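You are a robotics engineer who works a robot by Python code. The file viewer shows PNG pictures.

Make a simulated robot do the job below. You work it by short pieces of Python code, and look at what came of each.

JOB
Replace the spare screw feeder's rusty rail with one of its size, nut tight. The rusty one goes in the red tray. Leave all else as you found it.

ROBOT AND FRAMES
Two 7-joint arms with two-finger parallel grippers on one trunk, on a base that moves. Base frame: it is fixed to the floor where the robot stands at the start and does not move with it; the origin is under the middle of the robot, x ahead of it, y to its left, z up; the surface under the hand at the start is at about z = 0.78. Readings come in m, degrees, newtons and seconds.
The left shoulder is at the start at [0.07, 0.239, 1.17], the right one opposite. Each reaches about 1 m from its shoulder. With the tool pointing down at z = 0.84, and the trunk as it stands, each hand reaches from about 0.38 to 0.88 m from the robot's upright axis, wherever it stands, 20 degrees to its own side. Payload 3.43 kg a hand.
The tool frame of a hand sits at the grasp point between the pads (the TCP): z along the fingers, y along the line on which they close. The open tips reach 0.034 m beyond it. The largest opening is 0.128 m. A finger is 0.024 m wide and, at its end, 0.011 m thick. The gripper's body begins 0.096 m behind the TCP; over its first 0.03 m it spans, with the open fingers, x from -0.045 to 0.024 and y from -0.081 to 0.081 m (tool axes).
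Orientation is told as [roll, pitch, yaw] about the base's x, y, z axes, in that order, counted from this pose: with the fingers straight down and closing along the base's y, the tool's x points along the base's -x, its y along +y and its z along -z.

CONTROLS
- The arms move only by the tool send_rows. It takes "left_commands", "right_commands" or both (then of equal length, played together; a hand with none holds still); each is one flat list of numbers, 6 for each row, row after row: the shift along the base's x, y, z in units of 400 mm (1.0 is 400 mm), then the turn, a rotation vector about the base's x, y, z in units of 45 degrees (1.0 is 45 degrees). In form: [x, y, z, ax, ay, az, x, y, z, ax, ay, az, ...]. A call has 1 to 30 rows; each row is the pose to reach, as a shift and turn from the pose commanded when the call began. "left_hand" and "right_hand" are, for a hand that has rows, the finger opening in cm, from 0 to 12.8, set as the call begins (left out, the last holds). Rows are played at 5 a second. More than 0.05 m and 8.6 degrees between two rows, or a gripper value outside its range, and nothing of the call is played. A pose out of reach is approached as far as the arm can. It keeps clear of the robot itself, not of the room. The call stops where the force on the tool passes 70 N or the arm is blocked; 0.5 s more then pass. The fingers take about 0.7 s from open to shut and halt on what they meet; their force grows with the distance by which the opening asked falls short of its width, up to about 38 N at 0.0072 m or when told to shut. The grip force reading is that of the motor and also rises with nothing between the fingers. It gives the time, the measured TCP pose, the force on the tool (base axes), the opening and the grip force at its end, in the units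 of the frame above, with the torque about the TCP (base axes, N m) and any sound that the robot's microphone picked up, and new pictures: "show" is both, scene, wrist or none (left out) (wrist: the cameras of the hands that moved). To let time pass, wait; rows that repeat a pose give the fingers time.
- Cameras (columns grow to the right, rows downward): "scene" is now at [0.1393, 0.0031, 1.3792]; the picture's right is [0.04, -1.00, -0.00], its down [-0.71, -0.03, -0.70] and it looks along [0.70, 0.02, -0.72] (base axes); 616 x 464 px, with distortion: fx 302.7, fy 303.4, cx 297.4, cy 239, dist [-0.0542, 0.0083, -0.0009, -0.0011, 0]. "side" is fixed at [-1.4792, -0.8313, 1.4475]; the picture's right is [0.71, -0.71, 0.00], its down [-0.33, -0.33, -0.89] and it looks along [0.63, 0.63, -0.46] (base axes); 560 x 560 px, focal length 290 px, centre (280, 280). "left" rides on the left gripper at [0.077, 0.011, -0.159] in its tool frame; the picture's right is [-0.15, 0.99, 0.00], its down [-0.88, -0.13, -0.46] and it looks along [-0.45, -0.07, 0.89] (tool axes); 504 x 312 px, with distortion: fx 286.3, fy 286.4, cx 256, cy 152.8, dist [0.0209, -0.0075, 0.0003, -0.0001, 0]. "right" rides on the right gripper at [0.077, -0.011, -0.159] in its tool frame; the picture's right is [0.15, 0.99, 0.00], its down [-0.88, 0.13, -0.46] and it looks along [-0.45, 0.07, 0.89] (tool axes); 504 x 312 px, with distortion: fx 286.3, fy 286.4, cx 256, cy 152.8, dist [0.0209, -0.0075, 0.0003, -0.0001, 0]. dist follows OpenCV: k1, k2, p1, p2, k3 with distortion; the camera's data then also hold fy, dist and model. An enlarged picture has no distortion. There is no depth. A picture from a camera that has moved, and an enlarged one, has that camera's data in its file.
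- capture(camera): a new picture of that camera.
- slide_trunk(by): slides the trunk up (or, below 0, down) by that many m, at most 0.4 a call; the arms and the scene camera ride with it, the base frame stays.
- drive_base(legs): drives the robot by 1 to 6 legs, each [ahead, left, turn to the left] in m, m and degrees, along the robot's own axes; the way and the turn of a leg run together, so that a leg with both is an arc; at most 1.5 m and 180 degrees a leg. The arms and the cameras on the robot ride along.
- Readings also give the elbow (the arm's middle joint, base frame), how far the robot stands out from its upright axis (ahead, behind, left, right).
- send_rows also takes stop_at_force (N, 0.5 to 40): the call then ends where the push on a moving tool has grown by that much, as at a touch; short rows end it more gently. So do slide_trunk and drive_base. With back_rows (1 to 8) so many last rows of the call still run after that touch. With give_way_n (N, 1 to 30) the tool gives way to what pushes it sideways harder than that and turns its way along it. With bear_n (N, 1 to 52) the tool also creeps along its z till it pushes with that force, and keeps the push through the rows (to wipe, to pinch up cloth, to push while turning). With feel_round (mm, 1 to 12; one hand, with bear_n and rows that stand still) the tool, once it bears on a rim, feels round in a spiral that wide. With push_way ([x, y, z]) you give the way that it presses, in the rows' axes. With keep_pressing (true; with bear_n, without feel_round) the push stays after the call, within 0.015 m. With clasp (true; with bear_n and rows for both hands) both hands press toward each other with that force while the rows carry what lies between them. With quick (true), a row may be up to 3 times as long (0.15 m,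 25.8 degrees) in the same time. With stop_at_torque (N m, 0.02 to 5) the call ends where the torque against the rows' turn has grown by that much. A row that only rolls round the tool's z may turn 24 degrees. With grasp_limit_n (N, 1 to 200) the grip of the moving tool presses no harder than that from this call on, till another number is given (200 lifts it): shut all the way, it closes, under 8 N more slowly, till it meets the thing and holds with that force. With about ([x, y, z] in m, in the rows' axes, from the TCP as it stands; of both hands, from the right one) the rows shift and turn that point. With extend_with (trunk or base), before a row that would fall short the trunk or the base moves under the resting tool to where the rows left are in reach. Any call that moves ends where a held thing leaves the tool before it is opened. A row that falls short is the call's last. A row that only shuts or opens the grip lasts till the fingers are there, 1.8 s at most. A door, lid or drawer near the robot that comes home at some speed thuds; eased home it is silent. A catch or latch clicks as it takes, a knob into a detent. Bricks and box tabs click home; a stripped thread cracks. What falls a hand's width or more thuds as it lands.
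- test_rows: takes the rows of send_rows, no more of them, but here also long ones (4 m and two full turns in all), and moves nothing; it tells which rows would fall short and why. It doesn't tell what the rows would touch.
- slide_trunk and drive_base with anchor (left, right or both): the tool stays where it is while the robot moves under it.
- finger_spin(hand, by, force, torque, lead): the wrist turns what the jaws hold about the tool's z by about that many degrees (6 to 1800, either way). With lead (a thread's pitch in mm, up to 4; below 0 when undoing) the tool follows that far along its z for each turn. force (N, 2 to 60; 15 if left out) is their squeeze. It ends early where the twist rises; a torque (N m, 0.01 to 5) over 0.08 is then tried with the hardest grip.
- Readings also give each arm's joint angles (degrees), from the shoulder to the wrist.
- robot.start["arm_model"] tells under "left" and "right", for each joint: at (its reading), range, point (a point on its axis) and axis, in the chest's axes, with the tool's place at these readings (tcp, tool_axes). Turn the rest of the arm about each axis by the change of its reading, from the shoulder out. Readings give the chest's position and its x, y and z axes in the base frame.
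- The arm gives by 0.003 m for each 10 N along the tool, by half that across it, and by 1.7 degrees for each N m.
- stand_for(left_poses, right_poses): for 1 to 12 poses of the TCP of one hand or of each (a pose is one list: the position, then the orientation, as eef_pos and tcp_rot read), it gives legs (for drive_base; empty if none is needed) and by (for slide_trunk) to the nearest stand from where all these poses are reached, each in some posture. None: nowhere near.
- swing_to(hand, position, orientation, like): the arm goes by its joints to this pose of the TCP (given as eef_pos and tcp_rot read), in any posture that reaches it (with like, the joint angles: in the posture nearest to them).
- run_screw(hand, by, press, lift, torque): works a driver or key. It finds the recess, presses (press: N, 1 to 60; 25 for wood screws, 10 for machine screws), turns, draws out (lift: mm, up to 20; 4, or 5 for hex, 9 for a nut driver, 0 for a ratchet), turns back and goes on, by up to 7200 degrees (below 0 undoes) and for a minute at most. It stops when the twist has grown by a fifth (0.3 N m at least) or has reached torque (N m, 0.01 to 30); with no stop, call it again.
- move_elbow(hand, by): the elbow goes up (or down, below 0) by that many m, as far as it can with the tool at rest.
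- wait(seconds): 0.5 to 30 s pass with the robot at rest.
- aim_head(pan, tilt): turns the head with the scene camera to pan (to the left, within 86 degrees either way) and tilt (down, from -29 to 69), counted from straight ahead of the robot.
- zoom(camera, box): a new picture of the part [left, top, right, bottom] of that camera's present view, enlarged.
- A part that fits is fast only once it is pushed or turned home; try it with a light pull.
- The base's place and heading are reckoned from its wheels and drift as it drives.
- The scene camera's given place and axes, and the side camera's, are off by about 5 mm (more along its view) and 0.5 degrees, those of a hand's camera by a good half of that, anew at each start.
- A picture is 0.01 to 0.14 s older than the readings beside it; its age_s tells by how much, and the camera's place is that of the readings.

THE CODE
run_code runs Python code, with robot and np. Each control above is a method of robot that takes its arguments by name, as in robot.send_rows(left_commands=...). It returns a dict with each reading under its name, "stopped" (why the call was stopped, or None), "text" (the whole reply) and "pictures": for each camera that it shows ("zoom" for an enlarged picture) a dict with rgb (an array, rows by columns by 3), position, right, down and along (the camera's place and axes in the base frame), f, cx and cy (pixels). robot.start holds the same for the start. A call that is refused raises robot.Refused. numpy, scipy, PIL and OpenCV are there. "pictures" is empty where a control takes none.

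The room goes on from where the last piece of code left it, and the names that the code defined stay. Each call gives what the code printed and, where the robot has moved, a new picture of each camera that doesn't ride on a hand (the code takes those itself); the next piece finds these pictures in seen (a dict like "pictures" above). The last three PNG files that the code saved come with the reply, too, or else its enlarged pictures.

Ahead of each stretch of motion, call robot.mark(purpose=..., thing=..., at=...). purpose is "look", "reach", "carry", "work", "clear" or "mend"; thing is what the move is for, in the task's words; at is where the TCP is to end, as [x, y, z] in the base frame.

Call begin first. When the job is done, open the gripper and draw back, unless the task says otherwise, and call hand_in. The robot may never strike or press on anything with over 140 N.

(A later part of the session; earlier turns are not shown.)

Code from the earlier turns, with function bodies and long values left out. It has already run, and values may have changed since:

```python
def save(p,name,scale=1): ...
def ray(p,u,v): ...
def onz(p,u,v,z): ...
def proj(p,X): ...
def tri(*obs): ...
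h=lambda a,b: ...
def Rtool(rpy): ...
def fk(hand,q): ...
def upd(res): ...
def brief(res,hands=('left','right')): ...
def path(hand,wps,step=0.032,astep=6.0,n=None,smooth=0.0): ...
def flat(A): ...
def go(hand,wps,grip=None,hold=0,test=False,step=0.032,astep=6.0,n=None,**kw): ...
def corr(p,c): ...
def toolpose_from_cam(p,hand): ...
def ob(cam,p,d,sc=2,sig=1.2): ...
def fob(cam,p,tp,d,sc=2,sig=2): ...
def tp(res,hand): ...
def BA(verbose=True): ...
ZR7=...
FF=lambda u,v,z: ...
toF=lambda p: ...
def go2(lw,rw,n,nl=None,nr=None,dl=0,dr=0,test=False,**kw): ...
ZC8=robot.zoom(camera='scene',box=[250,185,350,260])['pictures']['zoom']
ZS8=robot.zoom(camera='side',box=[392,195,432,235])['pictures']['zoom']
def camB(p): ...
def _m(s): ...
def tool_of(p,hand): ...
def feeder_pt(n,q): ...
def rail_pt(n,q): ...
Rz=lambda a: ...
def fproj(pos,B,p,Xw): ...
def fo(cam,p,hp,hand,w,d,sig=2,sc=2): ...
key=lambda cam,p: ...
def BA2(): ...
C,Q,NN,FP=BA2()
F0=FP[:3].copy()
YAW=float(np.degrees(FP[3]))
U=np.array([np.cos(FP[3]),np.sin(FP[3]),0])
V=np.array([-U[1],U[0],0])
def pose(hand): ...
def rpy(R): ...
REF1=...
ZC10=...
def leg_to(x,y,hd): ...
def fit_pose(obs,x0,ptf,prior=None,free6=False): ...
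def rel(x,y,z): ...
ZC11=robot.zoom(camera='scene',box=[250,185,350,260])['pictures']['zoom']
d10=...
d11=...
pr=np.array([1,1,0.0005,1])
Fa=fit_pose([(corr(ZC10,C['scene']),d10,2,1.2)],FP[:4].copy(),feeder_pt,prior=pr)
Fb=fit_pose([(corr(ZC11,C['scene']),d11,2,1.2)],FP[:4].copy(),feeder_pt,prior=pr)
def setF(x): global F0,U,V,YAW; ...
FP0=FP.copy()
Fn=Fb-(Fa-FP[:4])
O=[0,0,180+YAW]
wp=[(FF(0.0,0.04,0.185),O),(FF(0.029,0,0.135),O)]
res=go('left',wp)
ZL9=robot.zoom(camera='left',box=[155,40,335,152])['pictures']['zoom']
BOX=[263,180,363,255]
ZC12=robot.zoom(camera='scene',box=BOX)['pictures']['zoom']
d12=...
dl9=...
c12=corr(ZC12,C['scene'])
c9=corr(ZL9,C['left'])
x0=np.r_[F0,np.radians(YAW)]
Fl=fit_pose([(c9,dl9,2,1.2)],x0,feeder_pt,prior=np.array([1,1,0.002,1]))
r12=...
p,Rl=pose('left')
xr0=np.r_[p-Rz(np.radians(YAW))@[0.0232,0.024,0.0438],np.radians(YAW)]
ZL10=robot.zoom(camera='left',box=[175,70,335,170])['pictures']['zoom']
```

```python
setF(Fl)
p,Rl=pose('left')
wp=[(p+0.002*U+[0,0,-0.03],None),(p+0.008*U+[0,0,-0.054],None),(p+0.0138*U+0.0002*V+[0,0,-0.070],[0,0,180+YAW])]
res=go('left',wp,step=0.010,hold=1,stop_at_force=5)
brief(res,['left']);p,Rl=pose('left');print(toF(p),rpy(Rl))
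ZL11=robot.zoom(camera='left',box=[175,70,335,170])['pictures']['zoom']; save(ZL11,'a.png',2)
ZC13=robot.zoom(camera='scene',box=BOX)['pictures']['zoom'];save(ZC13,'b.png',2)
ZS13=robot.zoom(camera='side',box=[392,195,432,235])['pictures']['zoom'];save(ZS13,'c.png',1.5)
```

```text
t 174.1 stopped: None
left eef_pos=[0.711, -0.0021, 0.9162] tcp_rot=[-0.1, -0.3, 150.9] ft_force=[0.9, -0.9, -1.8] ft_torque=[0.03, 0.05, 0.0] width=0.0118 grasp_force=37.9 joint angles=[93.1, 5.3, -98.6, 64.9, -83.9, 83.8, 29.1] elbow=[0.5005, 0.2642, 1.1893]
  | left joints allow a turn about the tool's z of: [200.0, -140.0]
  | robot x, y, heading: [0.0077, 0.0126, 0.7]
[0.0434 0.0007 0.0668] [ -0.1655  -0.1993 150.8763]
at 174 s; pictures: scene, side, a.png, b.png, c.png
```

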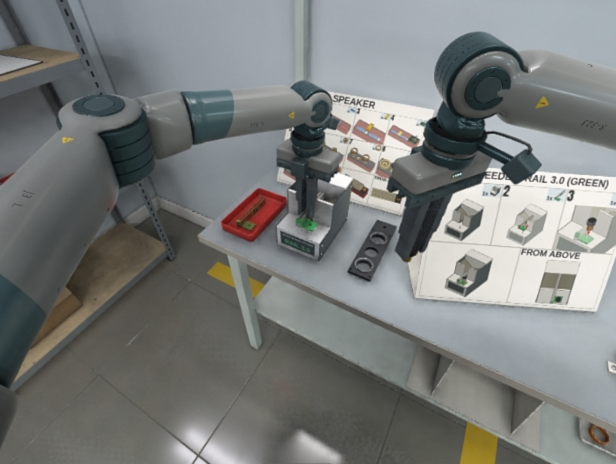

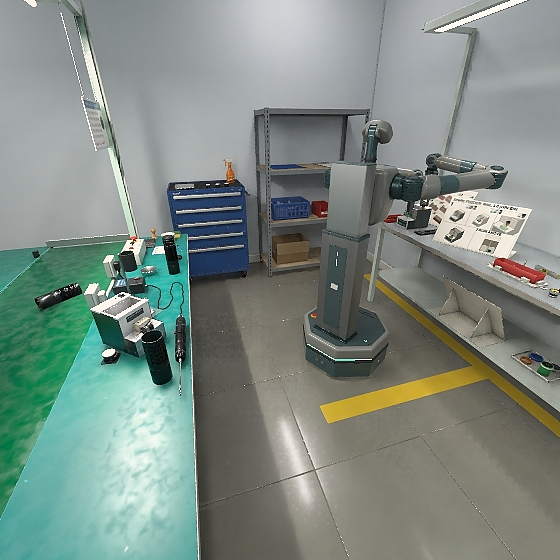

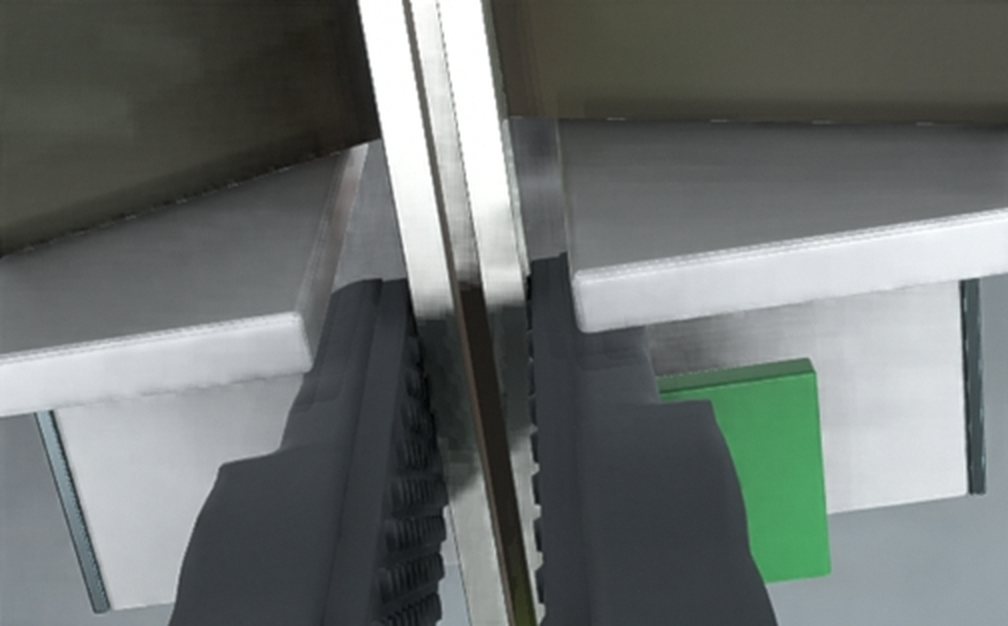

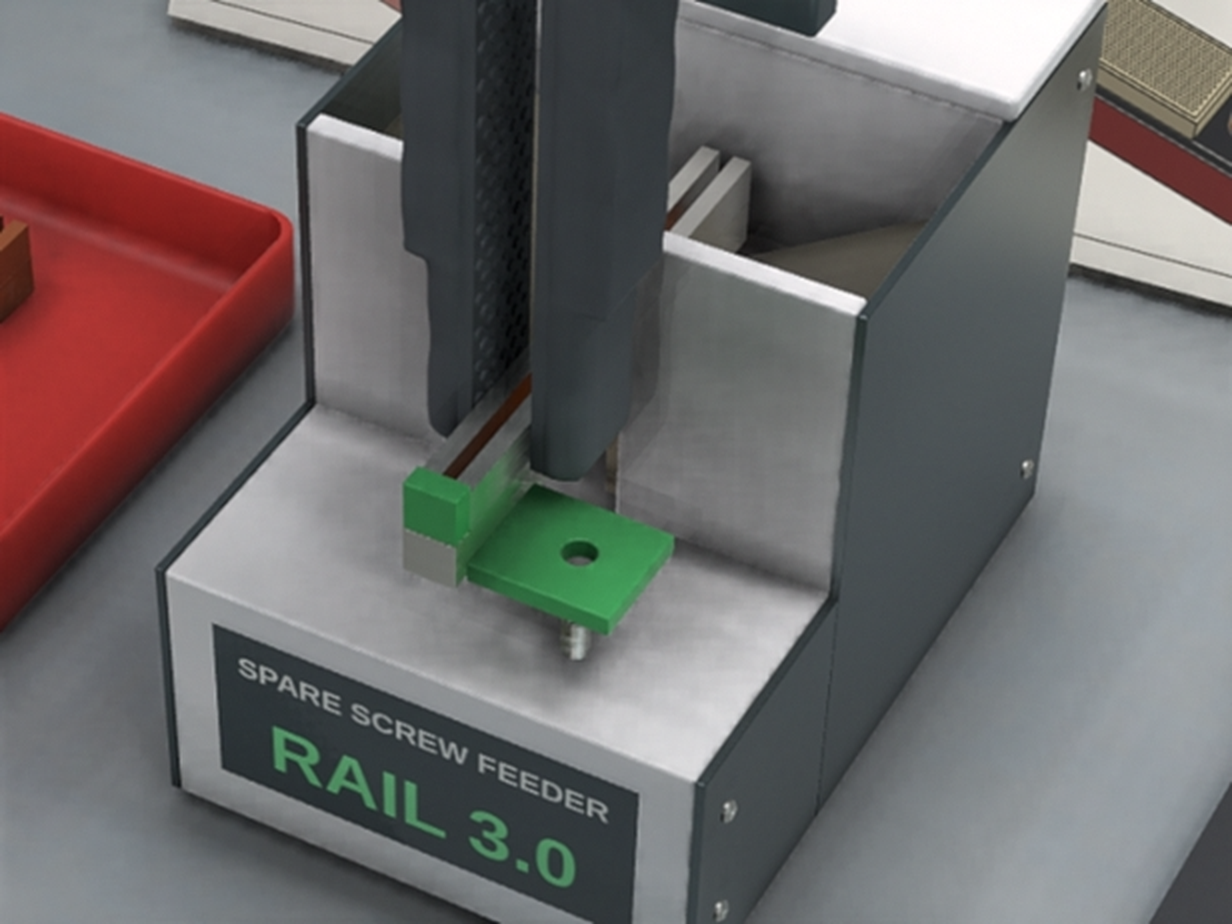

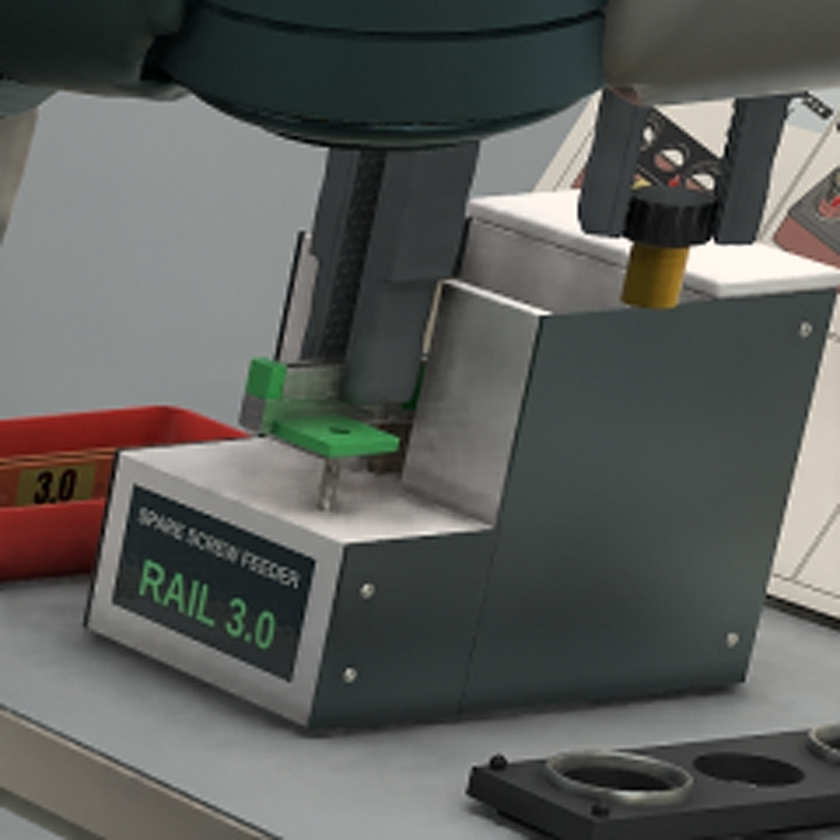

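```python
c11=corr(ZL11,C['left']);c13=corr(ZC13,C['scene']);cr=corr(REF1['ZL'],C['left'])
x0=np.r_[F0,np.radians(YAW)]
Fl2=fit_pose([(c11,dict(FL=(92,614),FR=(986,493),slotL=(312,371),slotR=(581,334),slotLb=(299,311),slotRb=(573,271)),2,1.2)],x0,feeder_pt,prior=np.array([1,1,0.002,1]))
p,Rl=pose('left');xr0=np.r_[p-Rz(np.radians(YAW))@[0.0232,0.024,0.0438],np.radians(rpy(Rl)[2]-180)]
Hl2=fit_pose([(c11,dict(tabBR=(816,372),tabFR=(831,573)),2,1.2)],xr0,rail_pt,prior=np.array([1,1,0.0005,0.003]))
def off(Fx,Hx): return (Rz(-Fx[3])@(Hx[:3]-Fx[:3])-[Q['su'],Q['sv'],0])*1000,np.degrees(Hx[3]-Fx[3])
print('hand cam',off(Fl2,Hl2))
Fs2=fit_pose([(c13,d12,2,1.2)],x0,feeder_pt,prior=pr)
r13=dict(hole=(580,552),tabFR=(608,622),tabBR=(673,536),sFL=(403,481),sFR=(456,498),sBR=(471,483),sBL=(419,466),rbL=(404,569),rbR=(456,586),tabFL=(468,566),endL=(705,146),endR=(751,162))
xr0[2]=Fs2[2]+0.0228
Hs2=fit_pose([(c13,r13,2,1.2)],xr0,rail_pt,prior=np.array([1,1,0.0005,1]))
print('head cam',off(Fs2,Hs2))
# the same measures on the rusty rail as it came off
Fr=fit_pose([(cr,dict(FL=(99,607),FR=(986,486),slotL=(329,356),slotR=(593,319),slotLb=(316,296),slotRb=(585,255)),2,1.2)],FP0[:4].copy(),feeder_pt,prior=np.array([1,1,0.002,1]))
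pr_,Rr_=tool_of(REF1['ZL'],'left');xr=np.r_[pr_-Rz(FP0[3])@[0.0232,0.024,0.0431],np.radians(rpy(Rr_)[2]-180)]
Hr=fit_pose([(cr,dict(tabBR=(818,375),tabFR=(833,578)),2,1.2)],xr,rail_pt,prior=np.array([1,1,0.0005,0.003]))
print('rusty hand cam',off(Fr,Hr))
cs=corr(ZS13,C['side'])
print('side+head hole',tri((corr(ZS8,C['side']),446/2,609/2),(corr(ZC8,C['scene']),574/2,590/2)))
```

```text
fit [0.6738 0.0182 0.8487] [-29.0944] sd mm [0.2273 0.2237 0.6345] [0.1537] res [ 1.3 -1.2 -0.1  0.5 -1.2 -0.4  0.8 -0.9 -1.   0.7  0.7  0.9  0.   0.   0.1 -0. ]
fit [ 0.6793 -0.0127  0.8715] [-29.1277] sd mm [0.3366 0.2164 0.4944] [0.1685] res [-0.1  0.1  0.1 -0.1  0.   0.   0.  -0. ]
hand cam (array([-0.9981, -0.5075, 22.7821]), np.float64(-0.03333087911392437))
fit [0.6717 0.0188 0.8487] [-28.9247] sd mm [0.5898 0.2111 0.4687] [0.2031] res [ 0.1 -0.3  0.5 -0.8  0.   0.1 -0.4 -0.   0.4  0.2  0.2  0.4 -0.3  0.4 -0.4  0.4 -0.   0.   0.3  0. ]
fit [ 0.6783 -0.0125  0.8716] [-29.3525] sd mm [0.5812 0.1447 0.4839] [0.185] res [-0.2  0.4  0.3 -1.6  0.2 -0.   0.4 -0.3  0.1  0.9 -0.3  0.3 -0.3 -0.8  0.3  0.3  0.3  1.7 -0.7 -1.4 -0.7  0.3  0.7  0.5 -0.   0.   0.1 -0. ]
head cam (array([-0.0275, -0.3077, 22.853 ]), np.float64(-0.4278258824580946))
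fit [0.6478 0.0297 0.8475] [-28.4995] sd mm [0.2299 0.2161 0.6471] [0.1547] res [ 0.8 -0.4 -0.6 -0.1 -1.5 -0.5  1.2 -1.2 -1.1  0.8  1.3  1.2  0.  -0.  -0.5 -0. ]
fit [ 0.6536 -0.0004  0.8735] [-28.5073] sd mm [0.3381 0.2132 0.4944] [0.1685] res [-0.1  0.3  0.1 -0.4 -0.  -0.   0.1 -0. ]
rusty hand cam (array([-1.339 ,  0.1713, 26.0088]), np.float64(-0.007773158315783579))
side+head hole (array([ 0.6541, -0.0003,  0.8669]), [0.0004, 0.0004])
at 174 s; pictures: none, as the robot has not moved
```

```python
p,Rl=pose('left');d=0.0003*U+0.0004*V;O2=[0,0,rpy(Rl)[2]+0.2]
res=go('left',[(p+d+[0,0,-0.003],O2),(p+d+[0,0,-0.027],O2)],step=0.003,stop_at_force=6)
brief(res,['left']);p,Rl=pose('left');print(toF(p),rpy(Rl))
ZC14=robot.zoom(camera='scene',box=BOX)['pictures']['zoom'];save(ZC14,'b.png',2)
ZS14=robot.zoom(camera='side',box=[392,195,432,235])['pictures']['zoom'];save(ZS14,'c.png',1.5)
```

```text
t 177.4 stopped: stopped in row 13 (left hand): the force on the tool changed by as much as was asked; the commanded pose now lies on the row's line, as far along as the tool got
left eef_pos=[0.7116, -0.0024, 0.8927] tcp_rot=[0.0, 0.3, 151.4] ft_force=[-0.6, 0.1, -2.0] ft_torque=[0.02, 0.03, 0.06] width=0.0118 grasp_force=37.8 joint angles=[91.4, 5.4, -99.3, 64.9, -85.1, 82.0, 29.6] elbow=[0.5028, 0.267, 1.1743]
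  | left joints allow a turn about the tool's z of: [200.0, -140.0]
  | robot x, y, heading: [0.0077, 0.0126, 0.7]
  | stopped in row 13 (left hand): the force on the tool changed by as much as was asked; the commanded pose now lies on the row's line, as far along as the tool got
[0.0427 0.0004 0.0431] [  0.116    0.1577 151.2793]
at 177 s; pictures: scene, side, b.png, c.png
```

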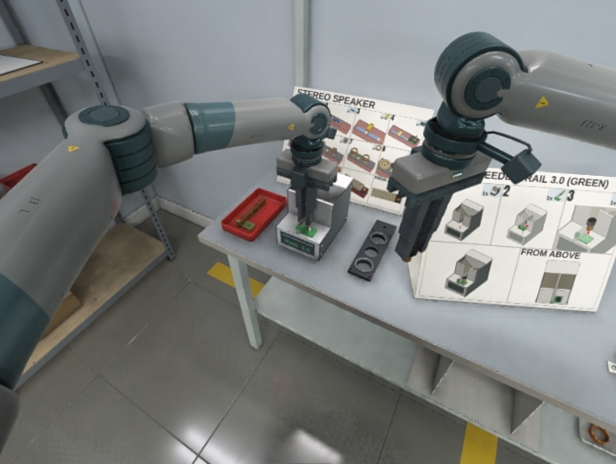

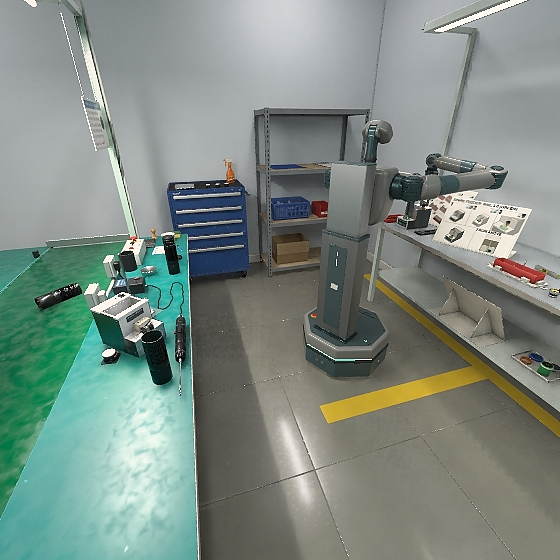

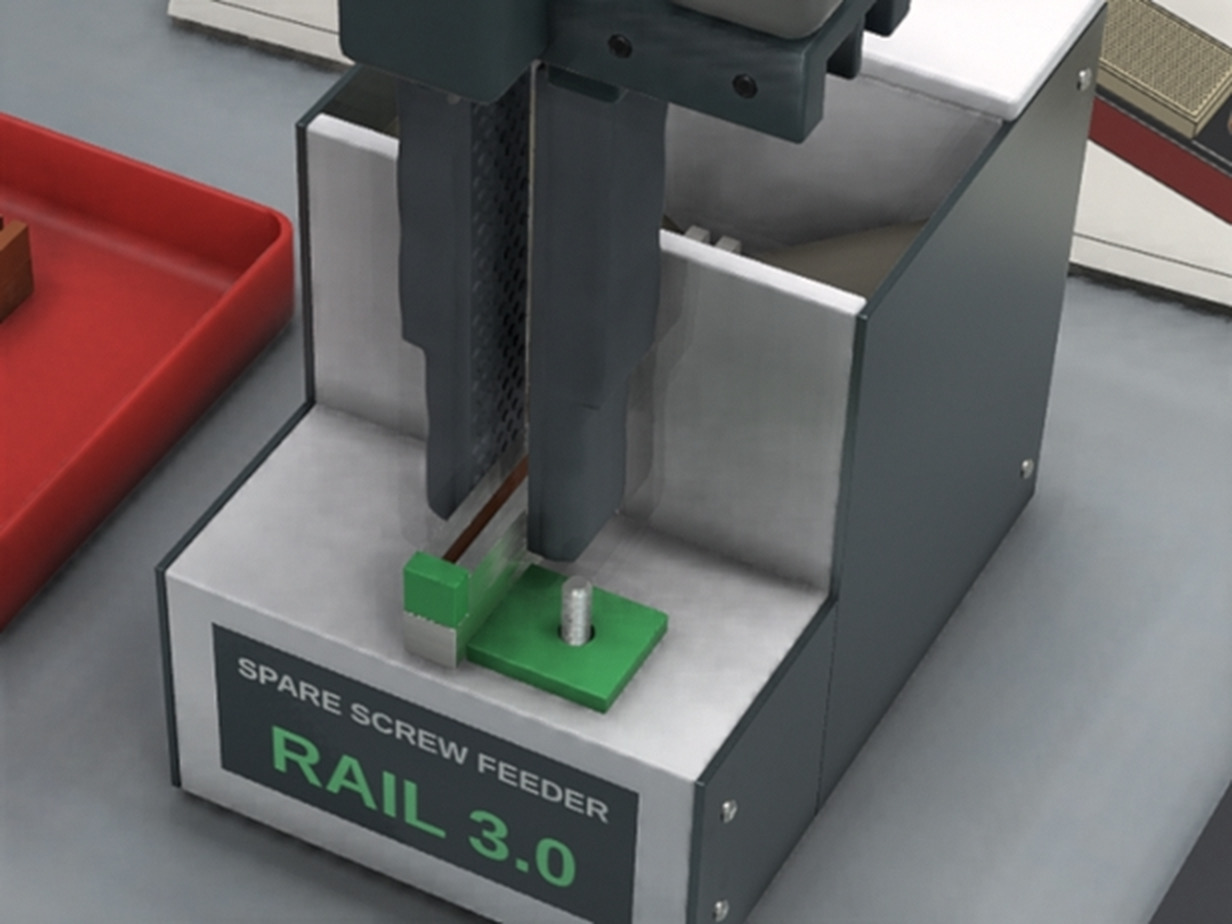

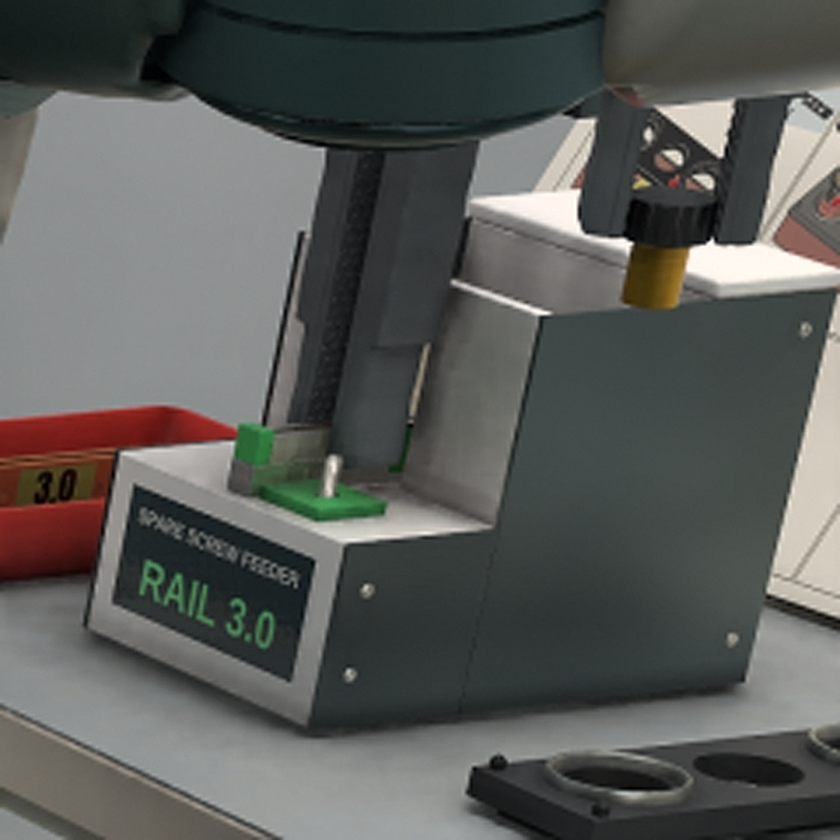

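```python
robot.mark(purpose='clear',thing='new rail, seated in the feeder',at=[0.53,0.24,1.08])
res=upd(robot.send_rows(left_commands=flat([[0]*6]),left_hand=2.8))
p,Rl=pose('left')
res=go('left',[(p-0.002*U+[0,0,0.055],None),(p-0.03*U+0.03*V+[0,0,0.125],None),([0.53,0.24,1.08],None)])
brief(res,['left'])
STUD=np.array([0.679,-0.0124,0.8669])
RO=Rz(np.radians(-0.5))@tool_of(ZR7,'right')[1];print(rpy(RO))
robot.mark(purpose='carry',thing='nut onto the stud',at=[0.679,-0.0124,0.916])
res=go('right',[([0.645,-0.03,0.985],RO),([STUD[0],STUD[1],0.9483],RO)],hold=1)
brief(res,['right']);p,Rr=pose('right');print(p,rpy(Rr))
ZR15=robot.zoom(camera='right',box=[190,60,330,147])['pictures']['zoom']; save(ZR15,'a.png',2)
ZC15=robot.zoom(camera='scene',box=BOX)['pictures']['zoom'];save(ZC15,'b.png',2)
ZS15=robot.zoom(camera='side',box=[392,198,428,234])['pictures']['zoom'];save(ZS15,'c.png',1.5)
```

```text
t 183.1 stopped: None
left eef_pos=[0.5323, 0.2416, 1.0811] tcp_rot=[0.1, 0.2, 151.4] ft_force=[0.1, 0.5, -0.1] ft_torque=[-0.03, -0.01, -0.03] width=0.0277 grasp_force=0.1 joint angles=[109.3, 45.9, -91.2, 114.1, -72.8, 95.7, 39.6] elbow=[0.3711, 0.5399, 1.2738]
  | left joints allow a turn about the tool's z of: [210.0, -140.0]
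  | robot x, y, heading: [0.0077, 0.0126, 0.7]
[ 0.7083  0.2527 30.9065]
t 187.0 stopped: None
right eef_pos=[0.6804, -0.0129, 0.9471] tcp_rot=[0.8, 0.2, 30.7] ft_force=[0.3, -0.1, 0.0] ft_torque=[0.0, 0.0, -0.01] width=0.0246 grasp_force=36.7 joint angles=[89.7, 15.5, -86.4, 78.7, -90.3, 93.0, -146.7] elbow=[0.4997, -0.3045, 1.1669]
  | right joints allow a turn about the tool's z of: [320.0, -20.0]
  | robot x, y, heading: [0.0077, 0.0126, 0.7]
[ 0.6809 -0.0119  0.9473] [ 0.8671  0.2468 30.7078]
at 187 s; pictures: scene, side, a.png, b.png, c.png
```

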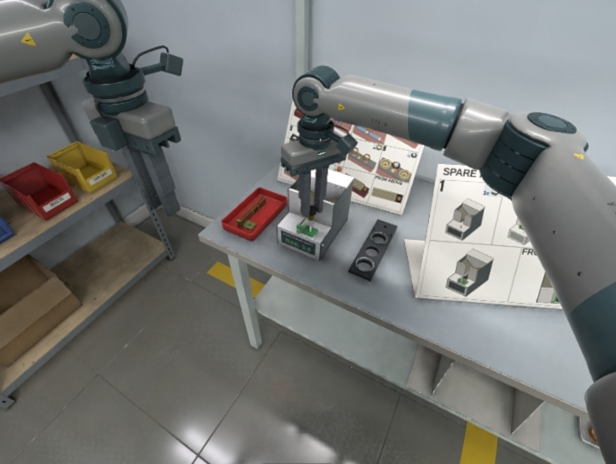

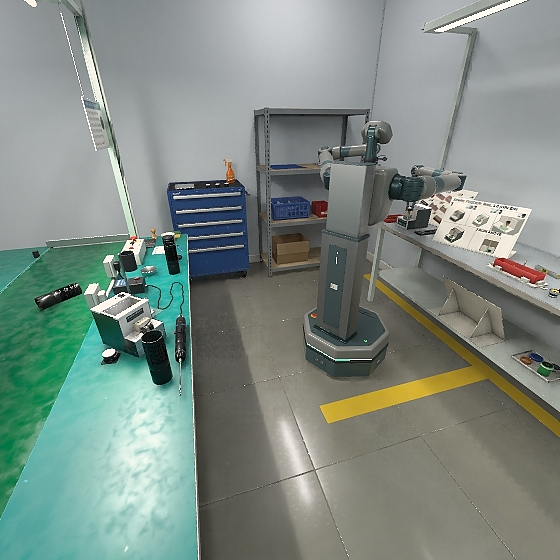

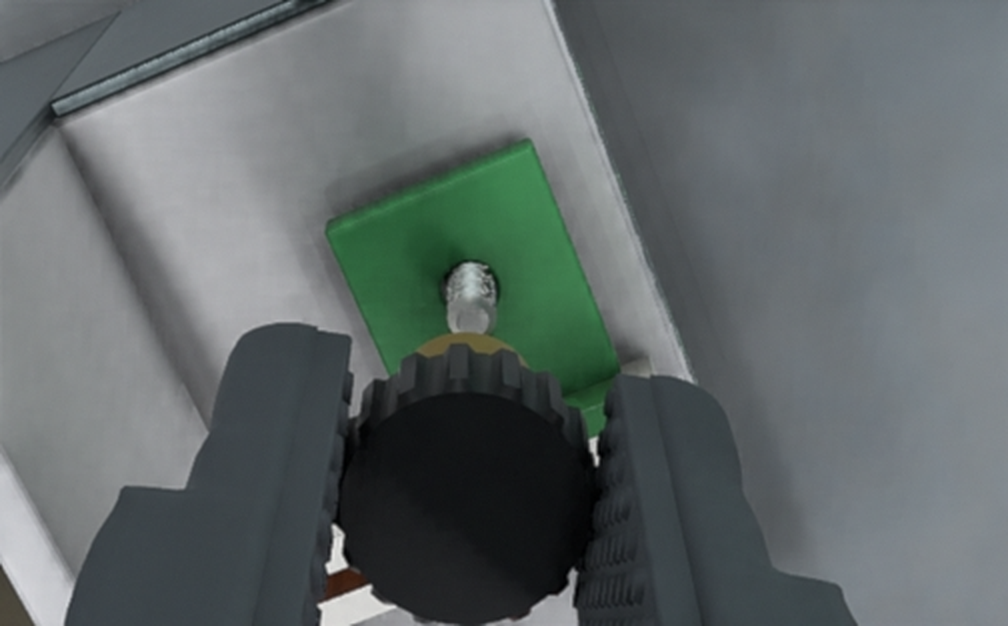

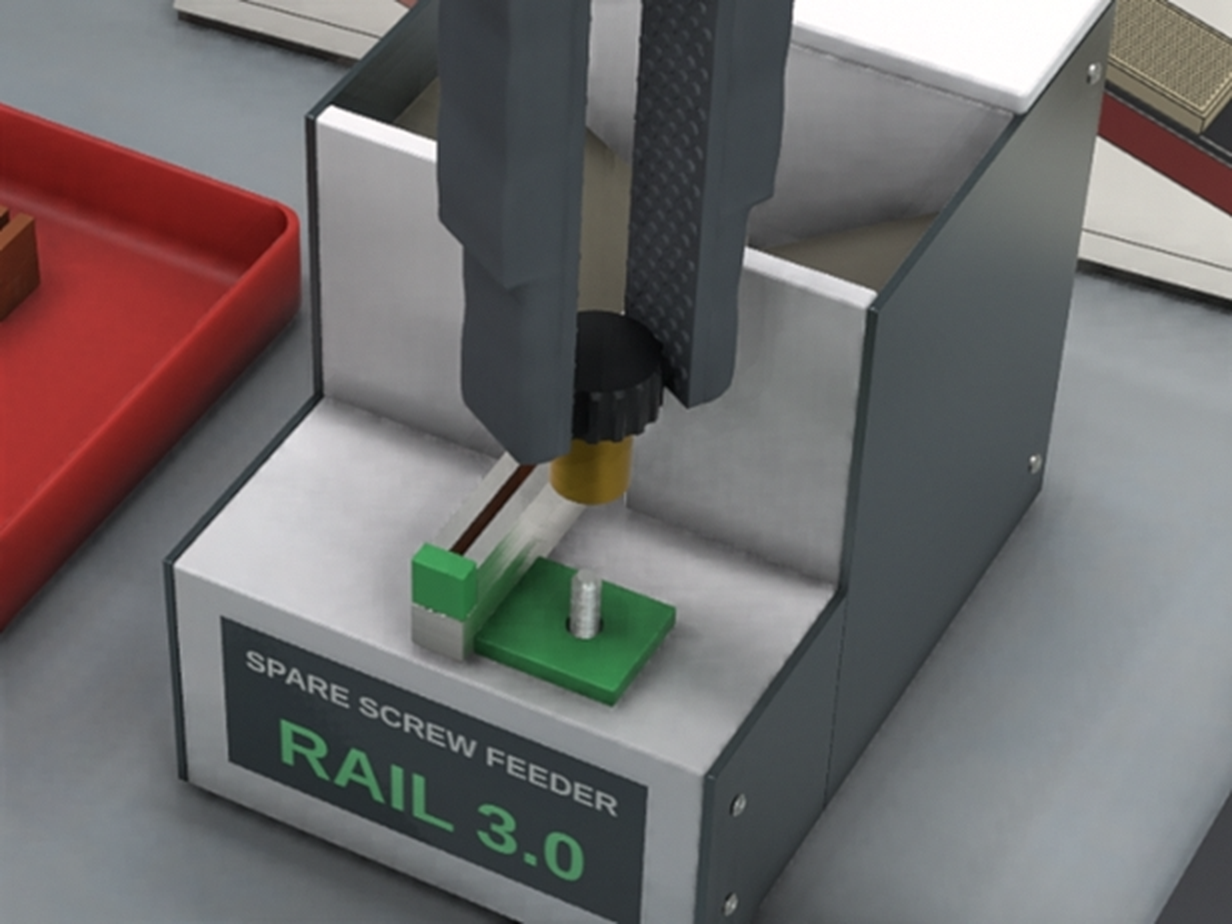

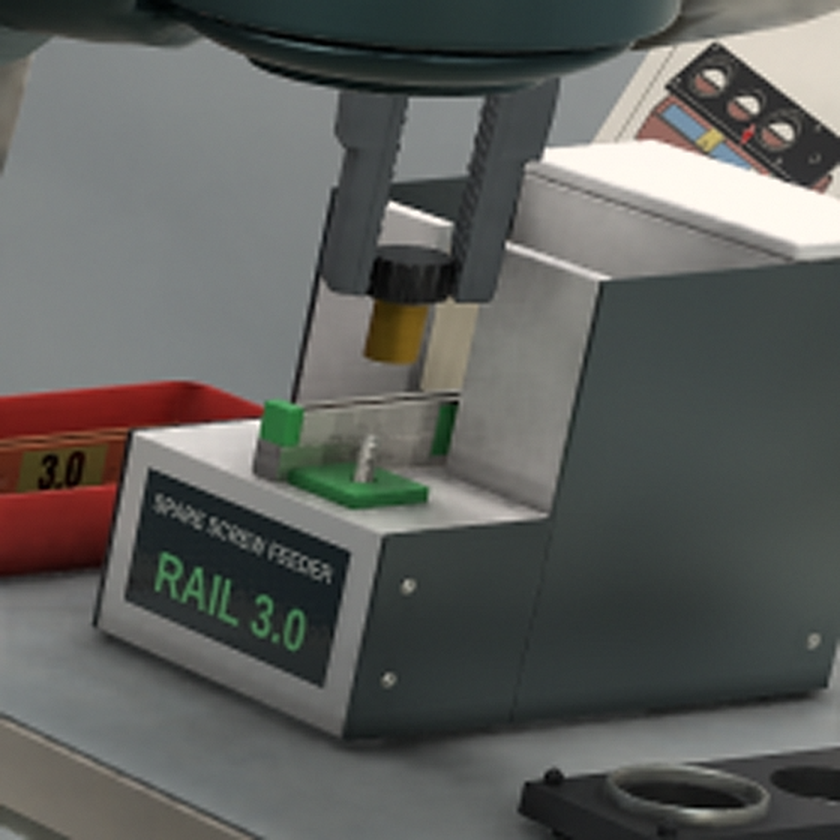

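```python
p,Rr=pose('right');d=np.array([-0.0007,0.0003,0])
res=go('right',[(p+d+[0,0,-0.008],None),(p+d+[0,0,-0.039],None)],step=0.005,stop_at_force=5)
brief(res,['right']);p,Rr=pose('right');print(p,rpy(Rr))
ZR16=robot.zoom(camera='right',box=[190,80,330,167])['pictures']['zoom']; save(ZR16,'a.png',2)
ZC16=robot.zoom(camera='scene',box=BOX)['pictures']['zoom'];save(ZC16,'b.png',2)
ZS16=robot.zoom(camera='side',box=[392,198,428,234])['pictures']['zoom'];save(ZS16,'c.png',1.5)
```

```text
t 189.7 stopped: stopped in row 11 (right hand): the force on the tool changed by as much as was asked; the commanded pose now lies on the row's line, as far along as the tool got
right eef_pos=[0.6788, -0.014, 0.9123] tcp_rot=[0.8, 0.2, 30.7] ft_force=[-0.1, 0.4, 0.8] ft_torque=[-0.04, 0.04, -0.01] width=0.0246 grasp_force=36.6 joint angles=[87.1, 15.6, -87.7, 79.0, -92.4, 90.7, -146.5] elbow=[0.5029, -0.3061, 1.1475]
  | right joints allow a turn about the tool's z of: [320.0, -20.0]
  | robot x, y, heading: [0.0077, 0.0126, 0.7]
  | stopped in row 11 (right hand): the force on the tool changed by as much as was asked; the commanded pose now lies on the row's line, as far along as the tool got
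[ 0.6782 -0.0129  0.9127] [ 0.7696  0.2829 30.6851]
at 190 s; pictures: scene, side, a.png, b.png, c.png
```

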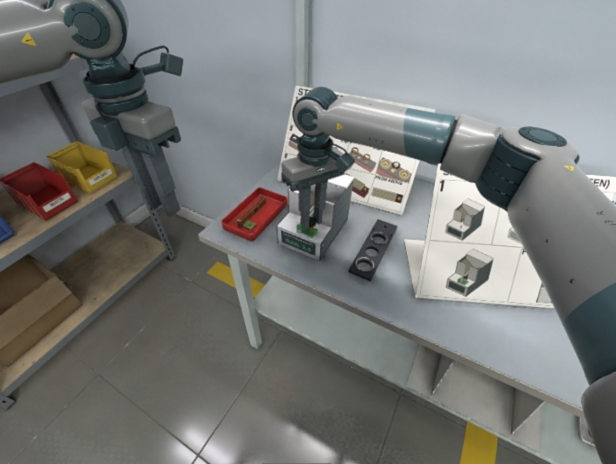

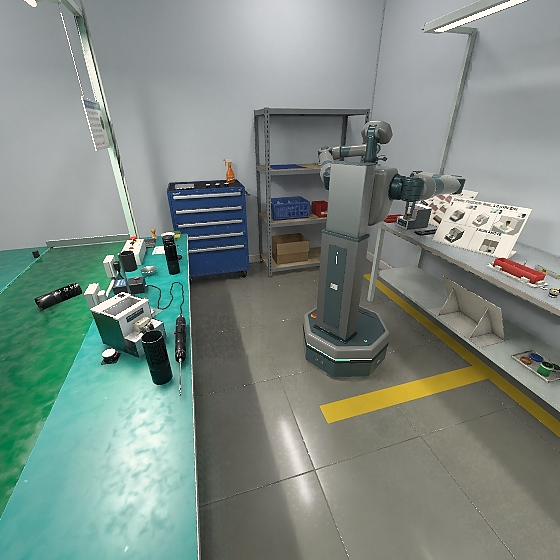

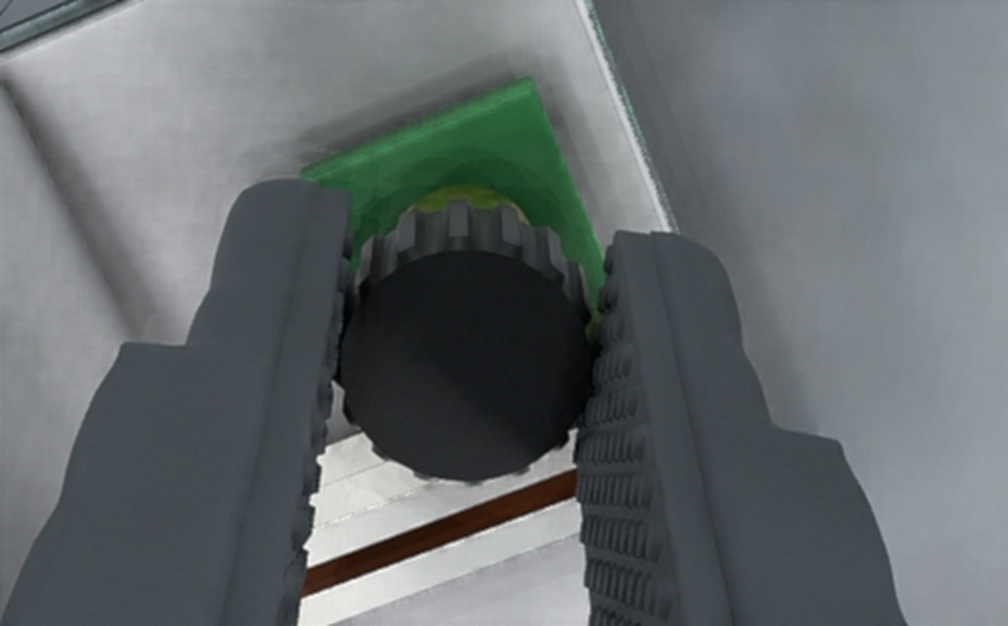

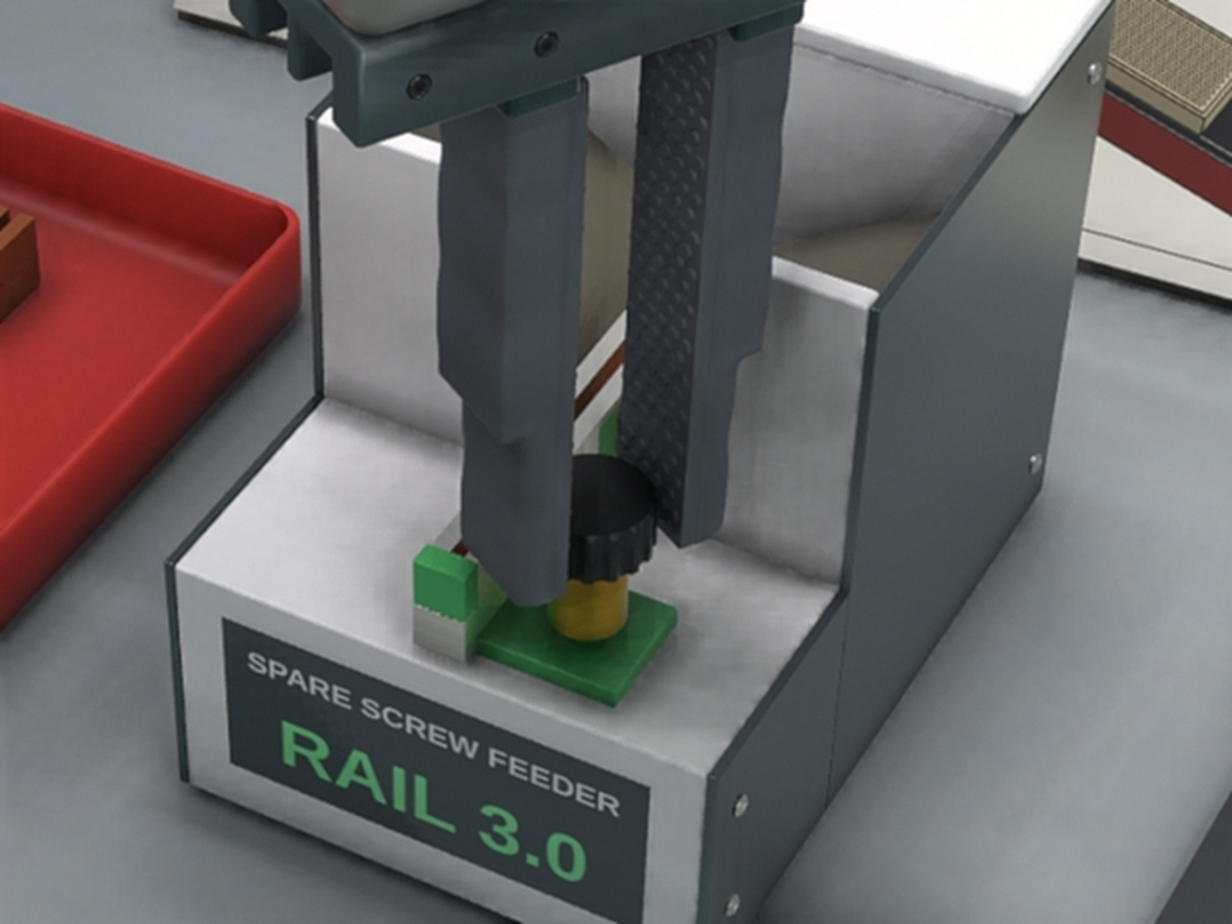

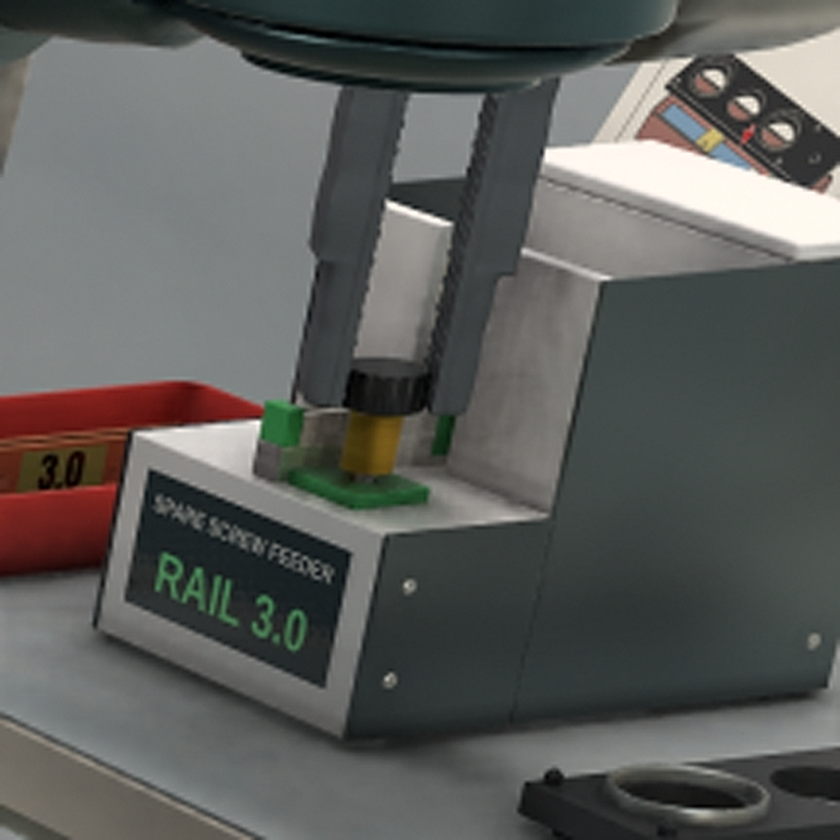

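```python
robot.mark(purpose='work',thing='nut (screw down tight)',at=[0.679,-0.0125,0.909])
res=upd(robot.finger_spin(hand='right',by=1800,force=20,torque=0.5,lead=1.0))
brief(res,['right']);p,Rr=pose('right');print(p,rpy(Rr))
ZR17=robot.zoom(camera='right',box=[190,80,330,167])['pictures']['zoom']; save(ZR17,'a.png',2)
ZC17=robot.zoom(camera='scene',box=BOX)['pictures']['zoom'];save(ZC17,'b.png',2)
ZS17=robot.zoom(camera='side',box=[392,198,428,234])['pictures']['zoom'];save(ZS17,'c.png',1.5)
```

```text
t 249.3 stopped: None
right eef_pos=[0.6814, -0.0124, 0.9097] tcp_rot=[0.0, -0.4, 90.9] ft_force=[0.1, 0.7, -0.8] ft_torque=[0.01, 0.05, -0.03] width=0.0387 grasp_force=0.0 joint angles=[82.6, 15.3, -80.6, 79.5, -98.4, 95.4, 153.1] elbow=[0.4985, -0.3054, 1.1191]
  | robot x, y, heading: [0.0077, 0.0126, 0.7]
  | fingers rolled: 1200.0
  | strokes: 7
[ 0.6799 -0.0117  0.9081] [ 0.0135 -0.4545 90.9895]
at 249 s; pictures: scene, side, a.png, b.png, c.png
```

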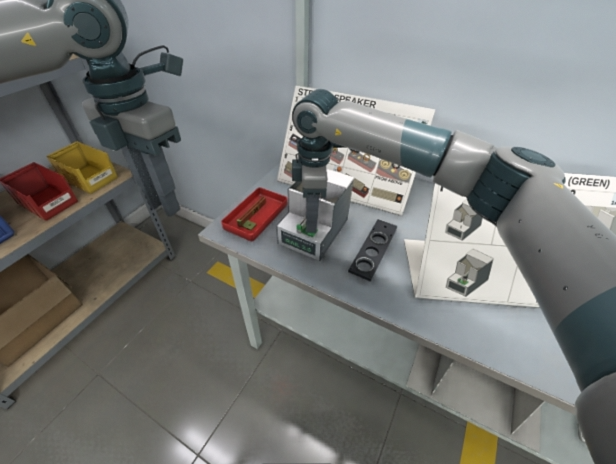

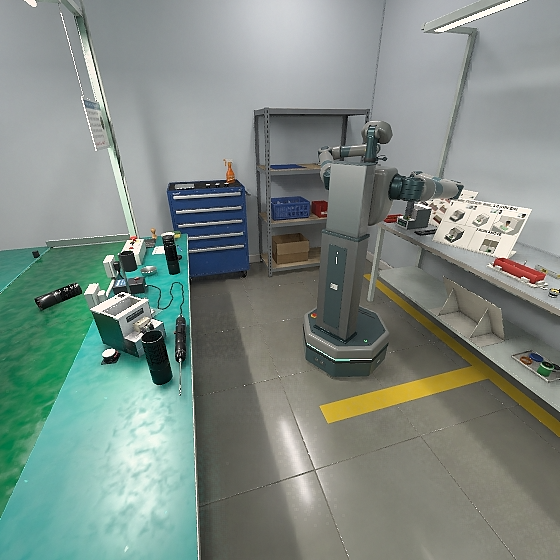

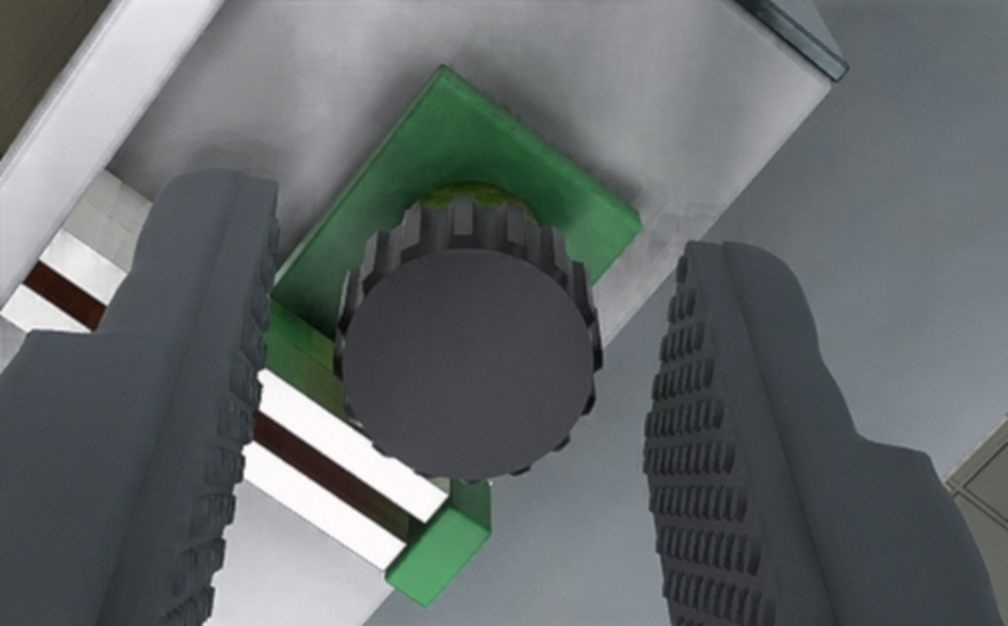

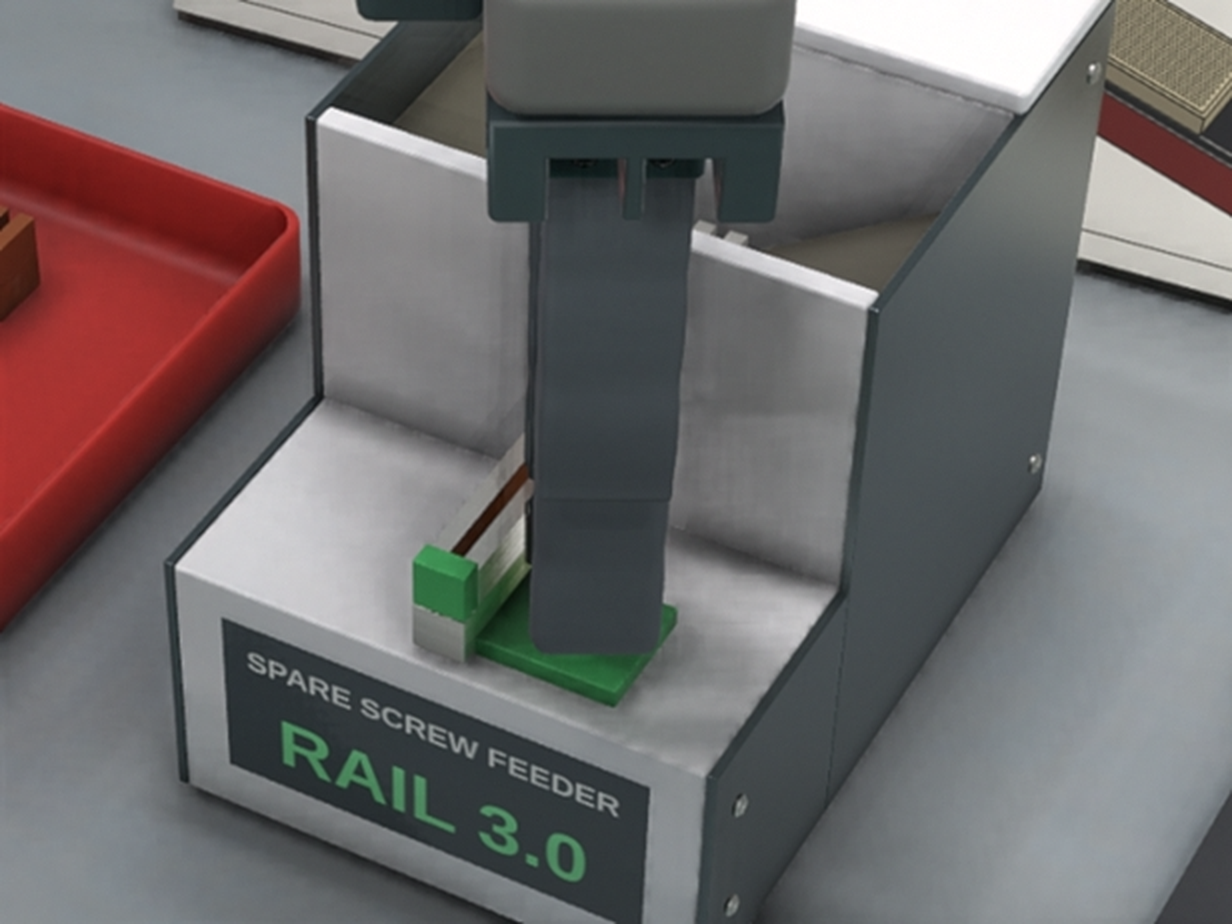

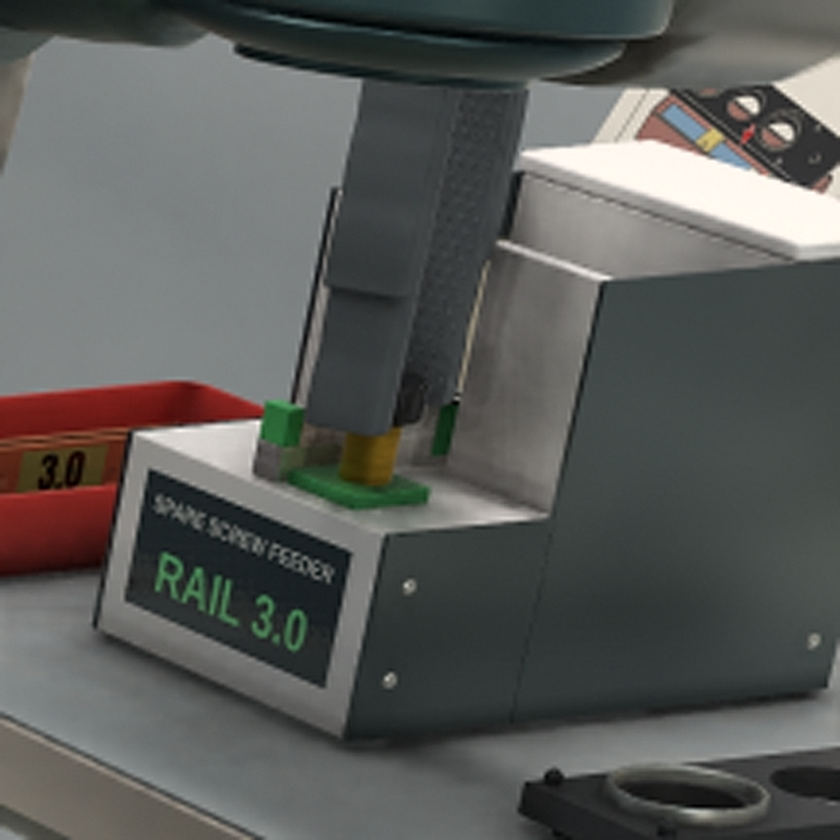

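```python
res=upd(robot.finger_spin(hand='right',by=540,force=20,torque=0.5,lead=1.0))
brief(res,['right']);p,Rr=pose('right');print(p,rpy(Rr))
ZR18=robot.zoom(camera='right',box=[190,80,330,167])['pictures']['zoom']; save(ZR18,'a.png',2)
ZC18=robot.zoom(camera='scene',box=BOX)['pictures']['zoom'];save(ZC18,'b.png',2)
ZS18=robot.zoom(camera='side',box=[392,198,428,234])['pictures']['zoom'];save(ZS18,'c.png',1.5)
```

```text
t 281.8 stopped: it turns too hard, or the strokes slip, at about 0.45 N m
right eef_pos=[0.6815, -0.0122, 0.9097] tcp_rot=[0.1, -0.7, 155.5] ft_force=[-0.9, -0.2, -0.4] ft_torque=[-0.01, -0.02, 0.02] width=0.0388 grasp_force=0.0 joint angles=[83.9, 15.2, -82.9, 78.8, -96.4, 94.2, 88.3] elbow=[0.5003, -0.3028, 1.1271]
  | robot x, y, heading: [0.0077, 0.0126, 0.7]
  | fingers rolled: 284.0
  | strokes: 4
  | stopped: it turns too hard, or the strokes slip, at about 0.45 N m
[ 0.6796 -0.0108  0.9103] [  0.0735  -0.6644 155.4731]
at 282 s; pictures: scene, side, a.png, b.png, c.png
```

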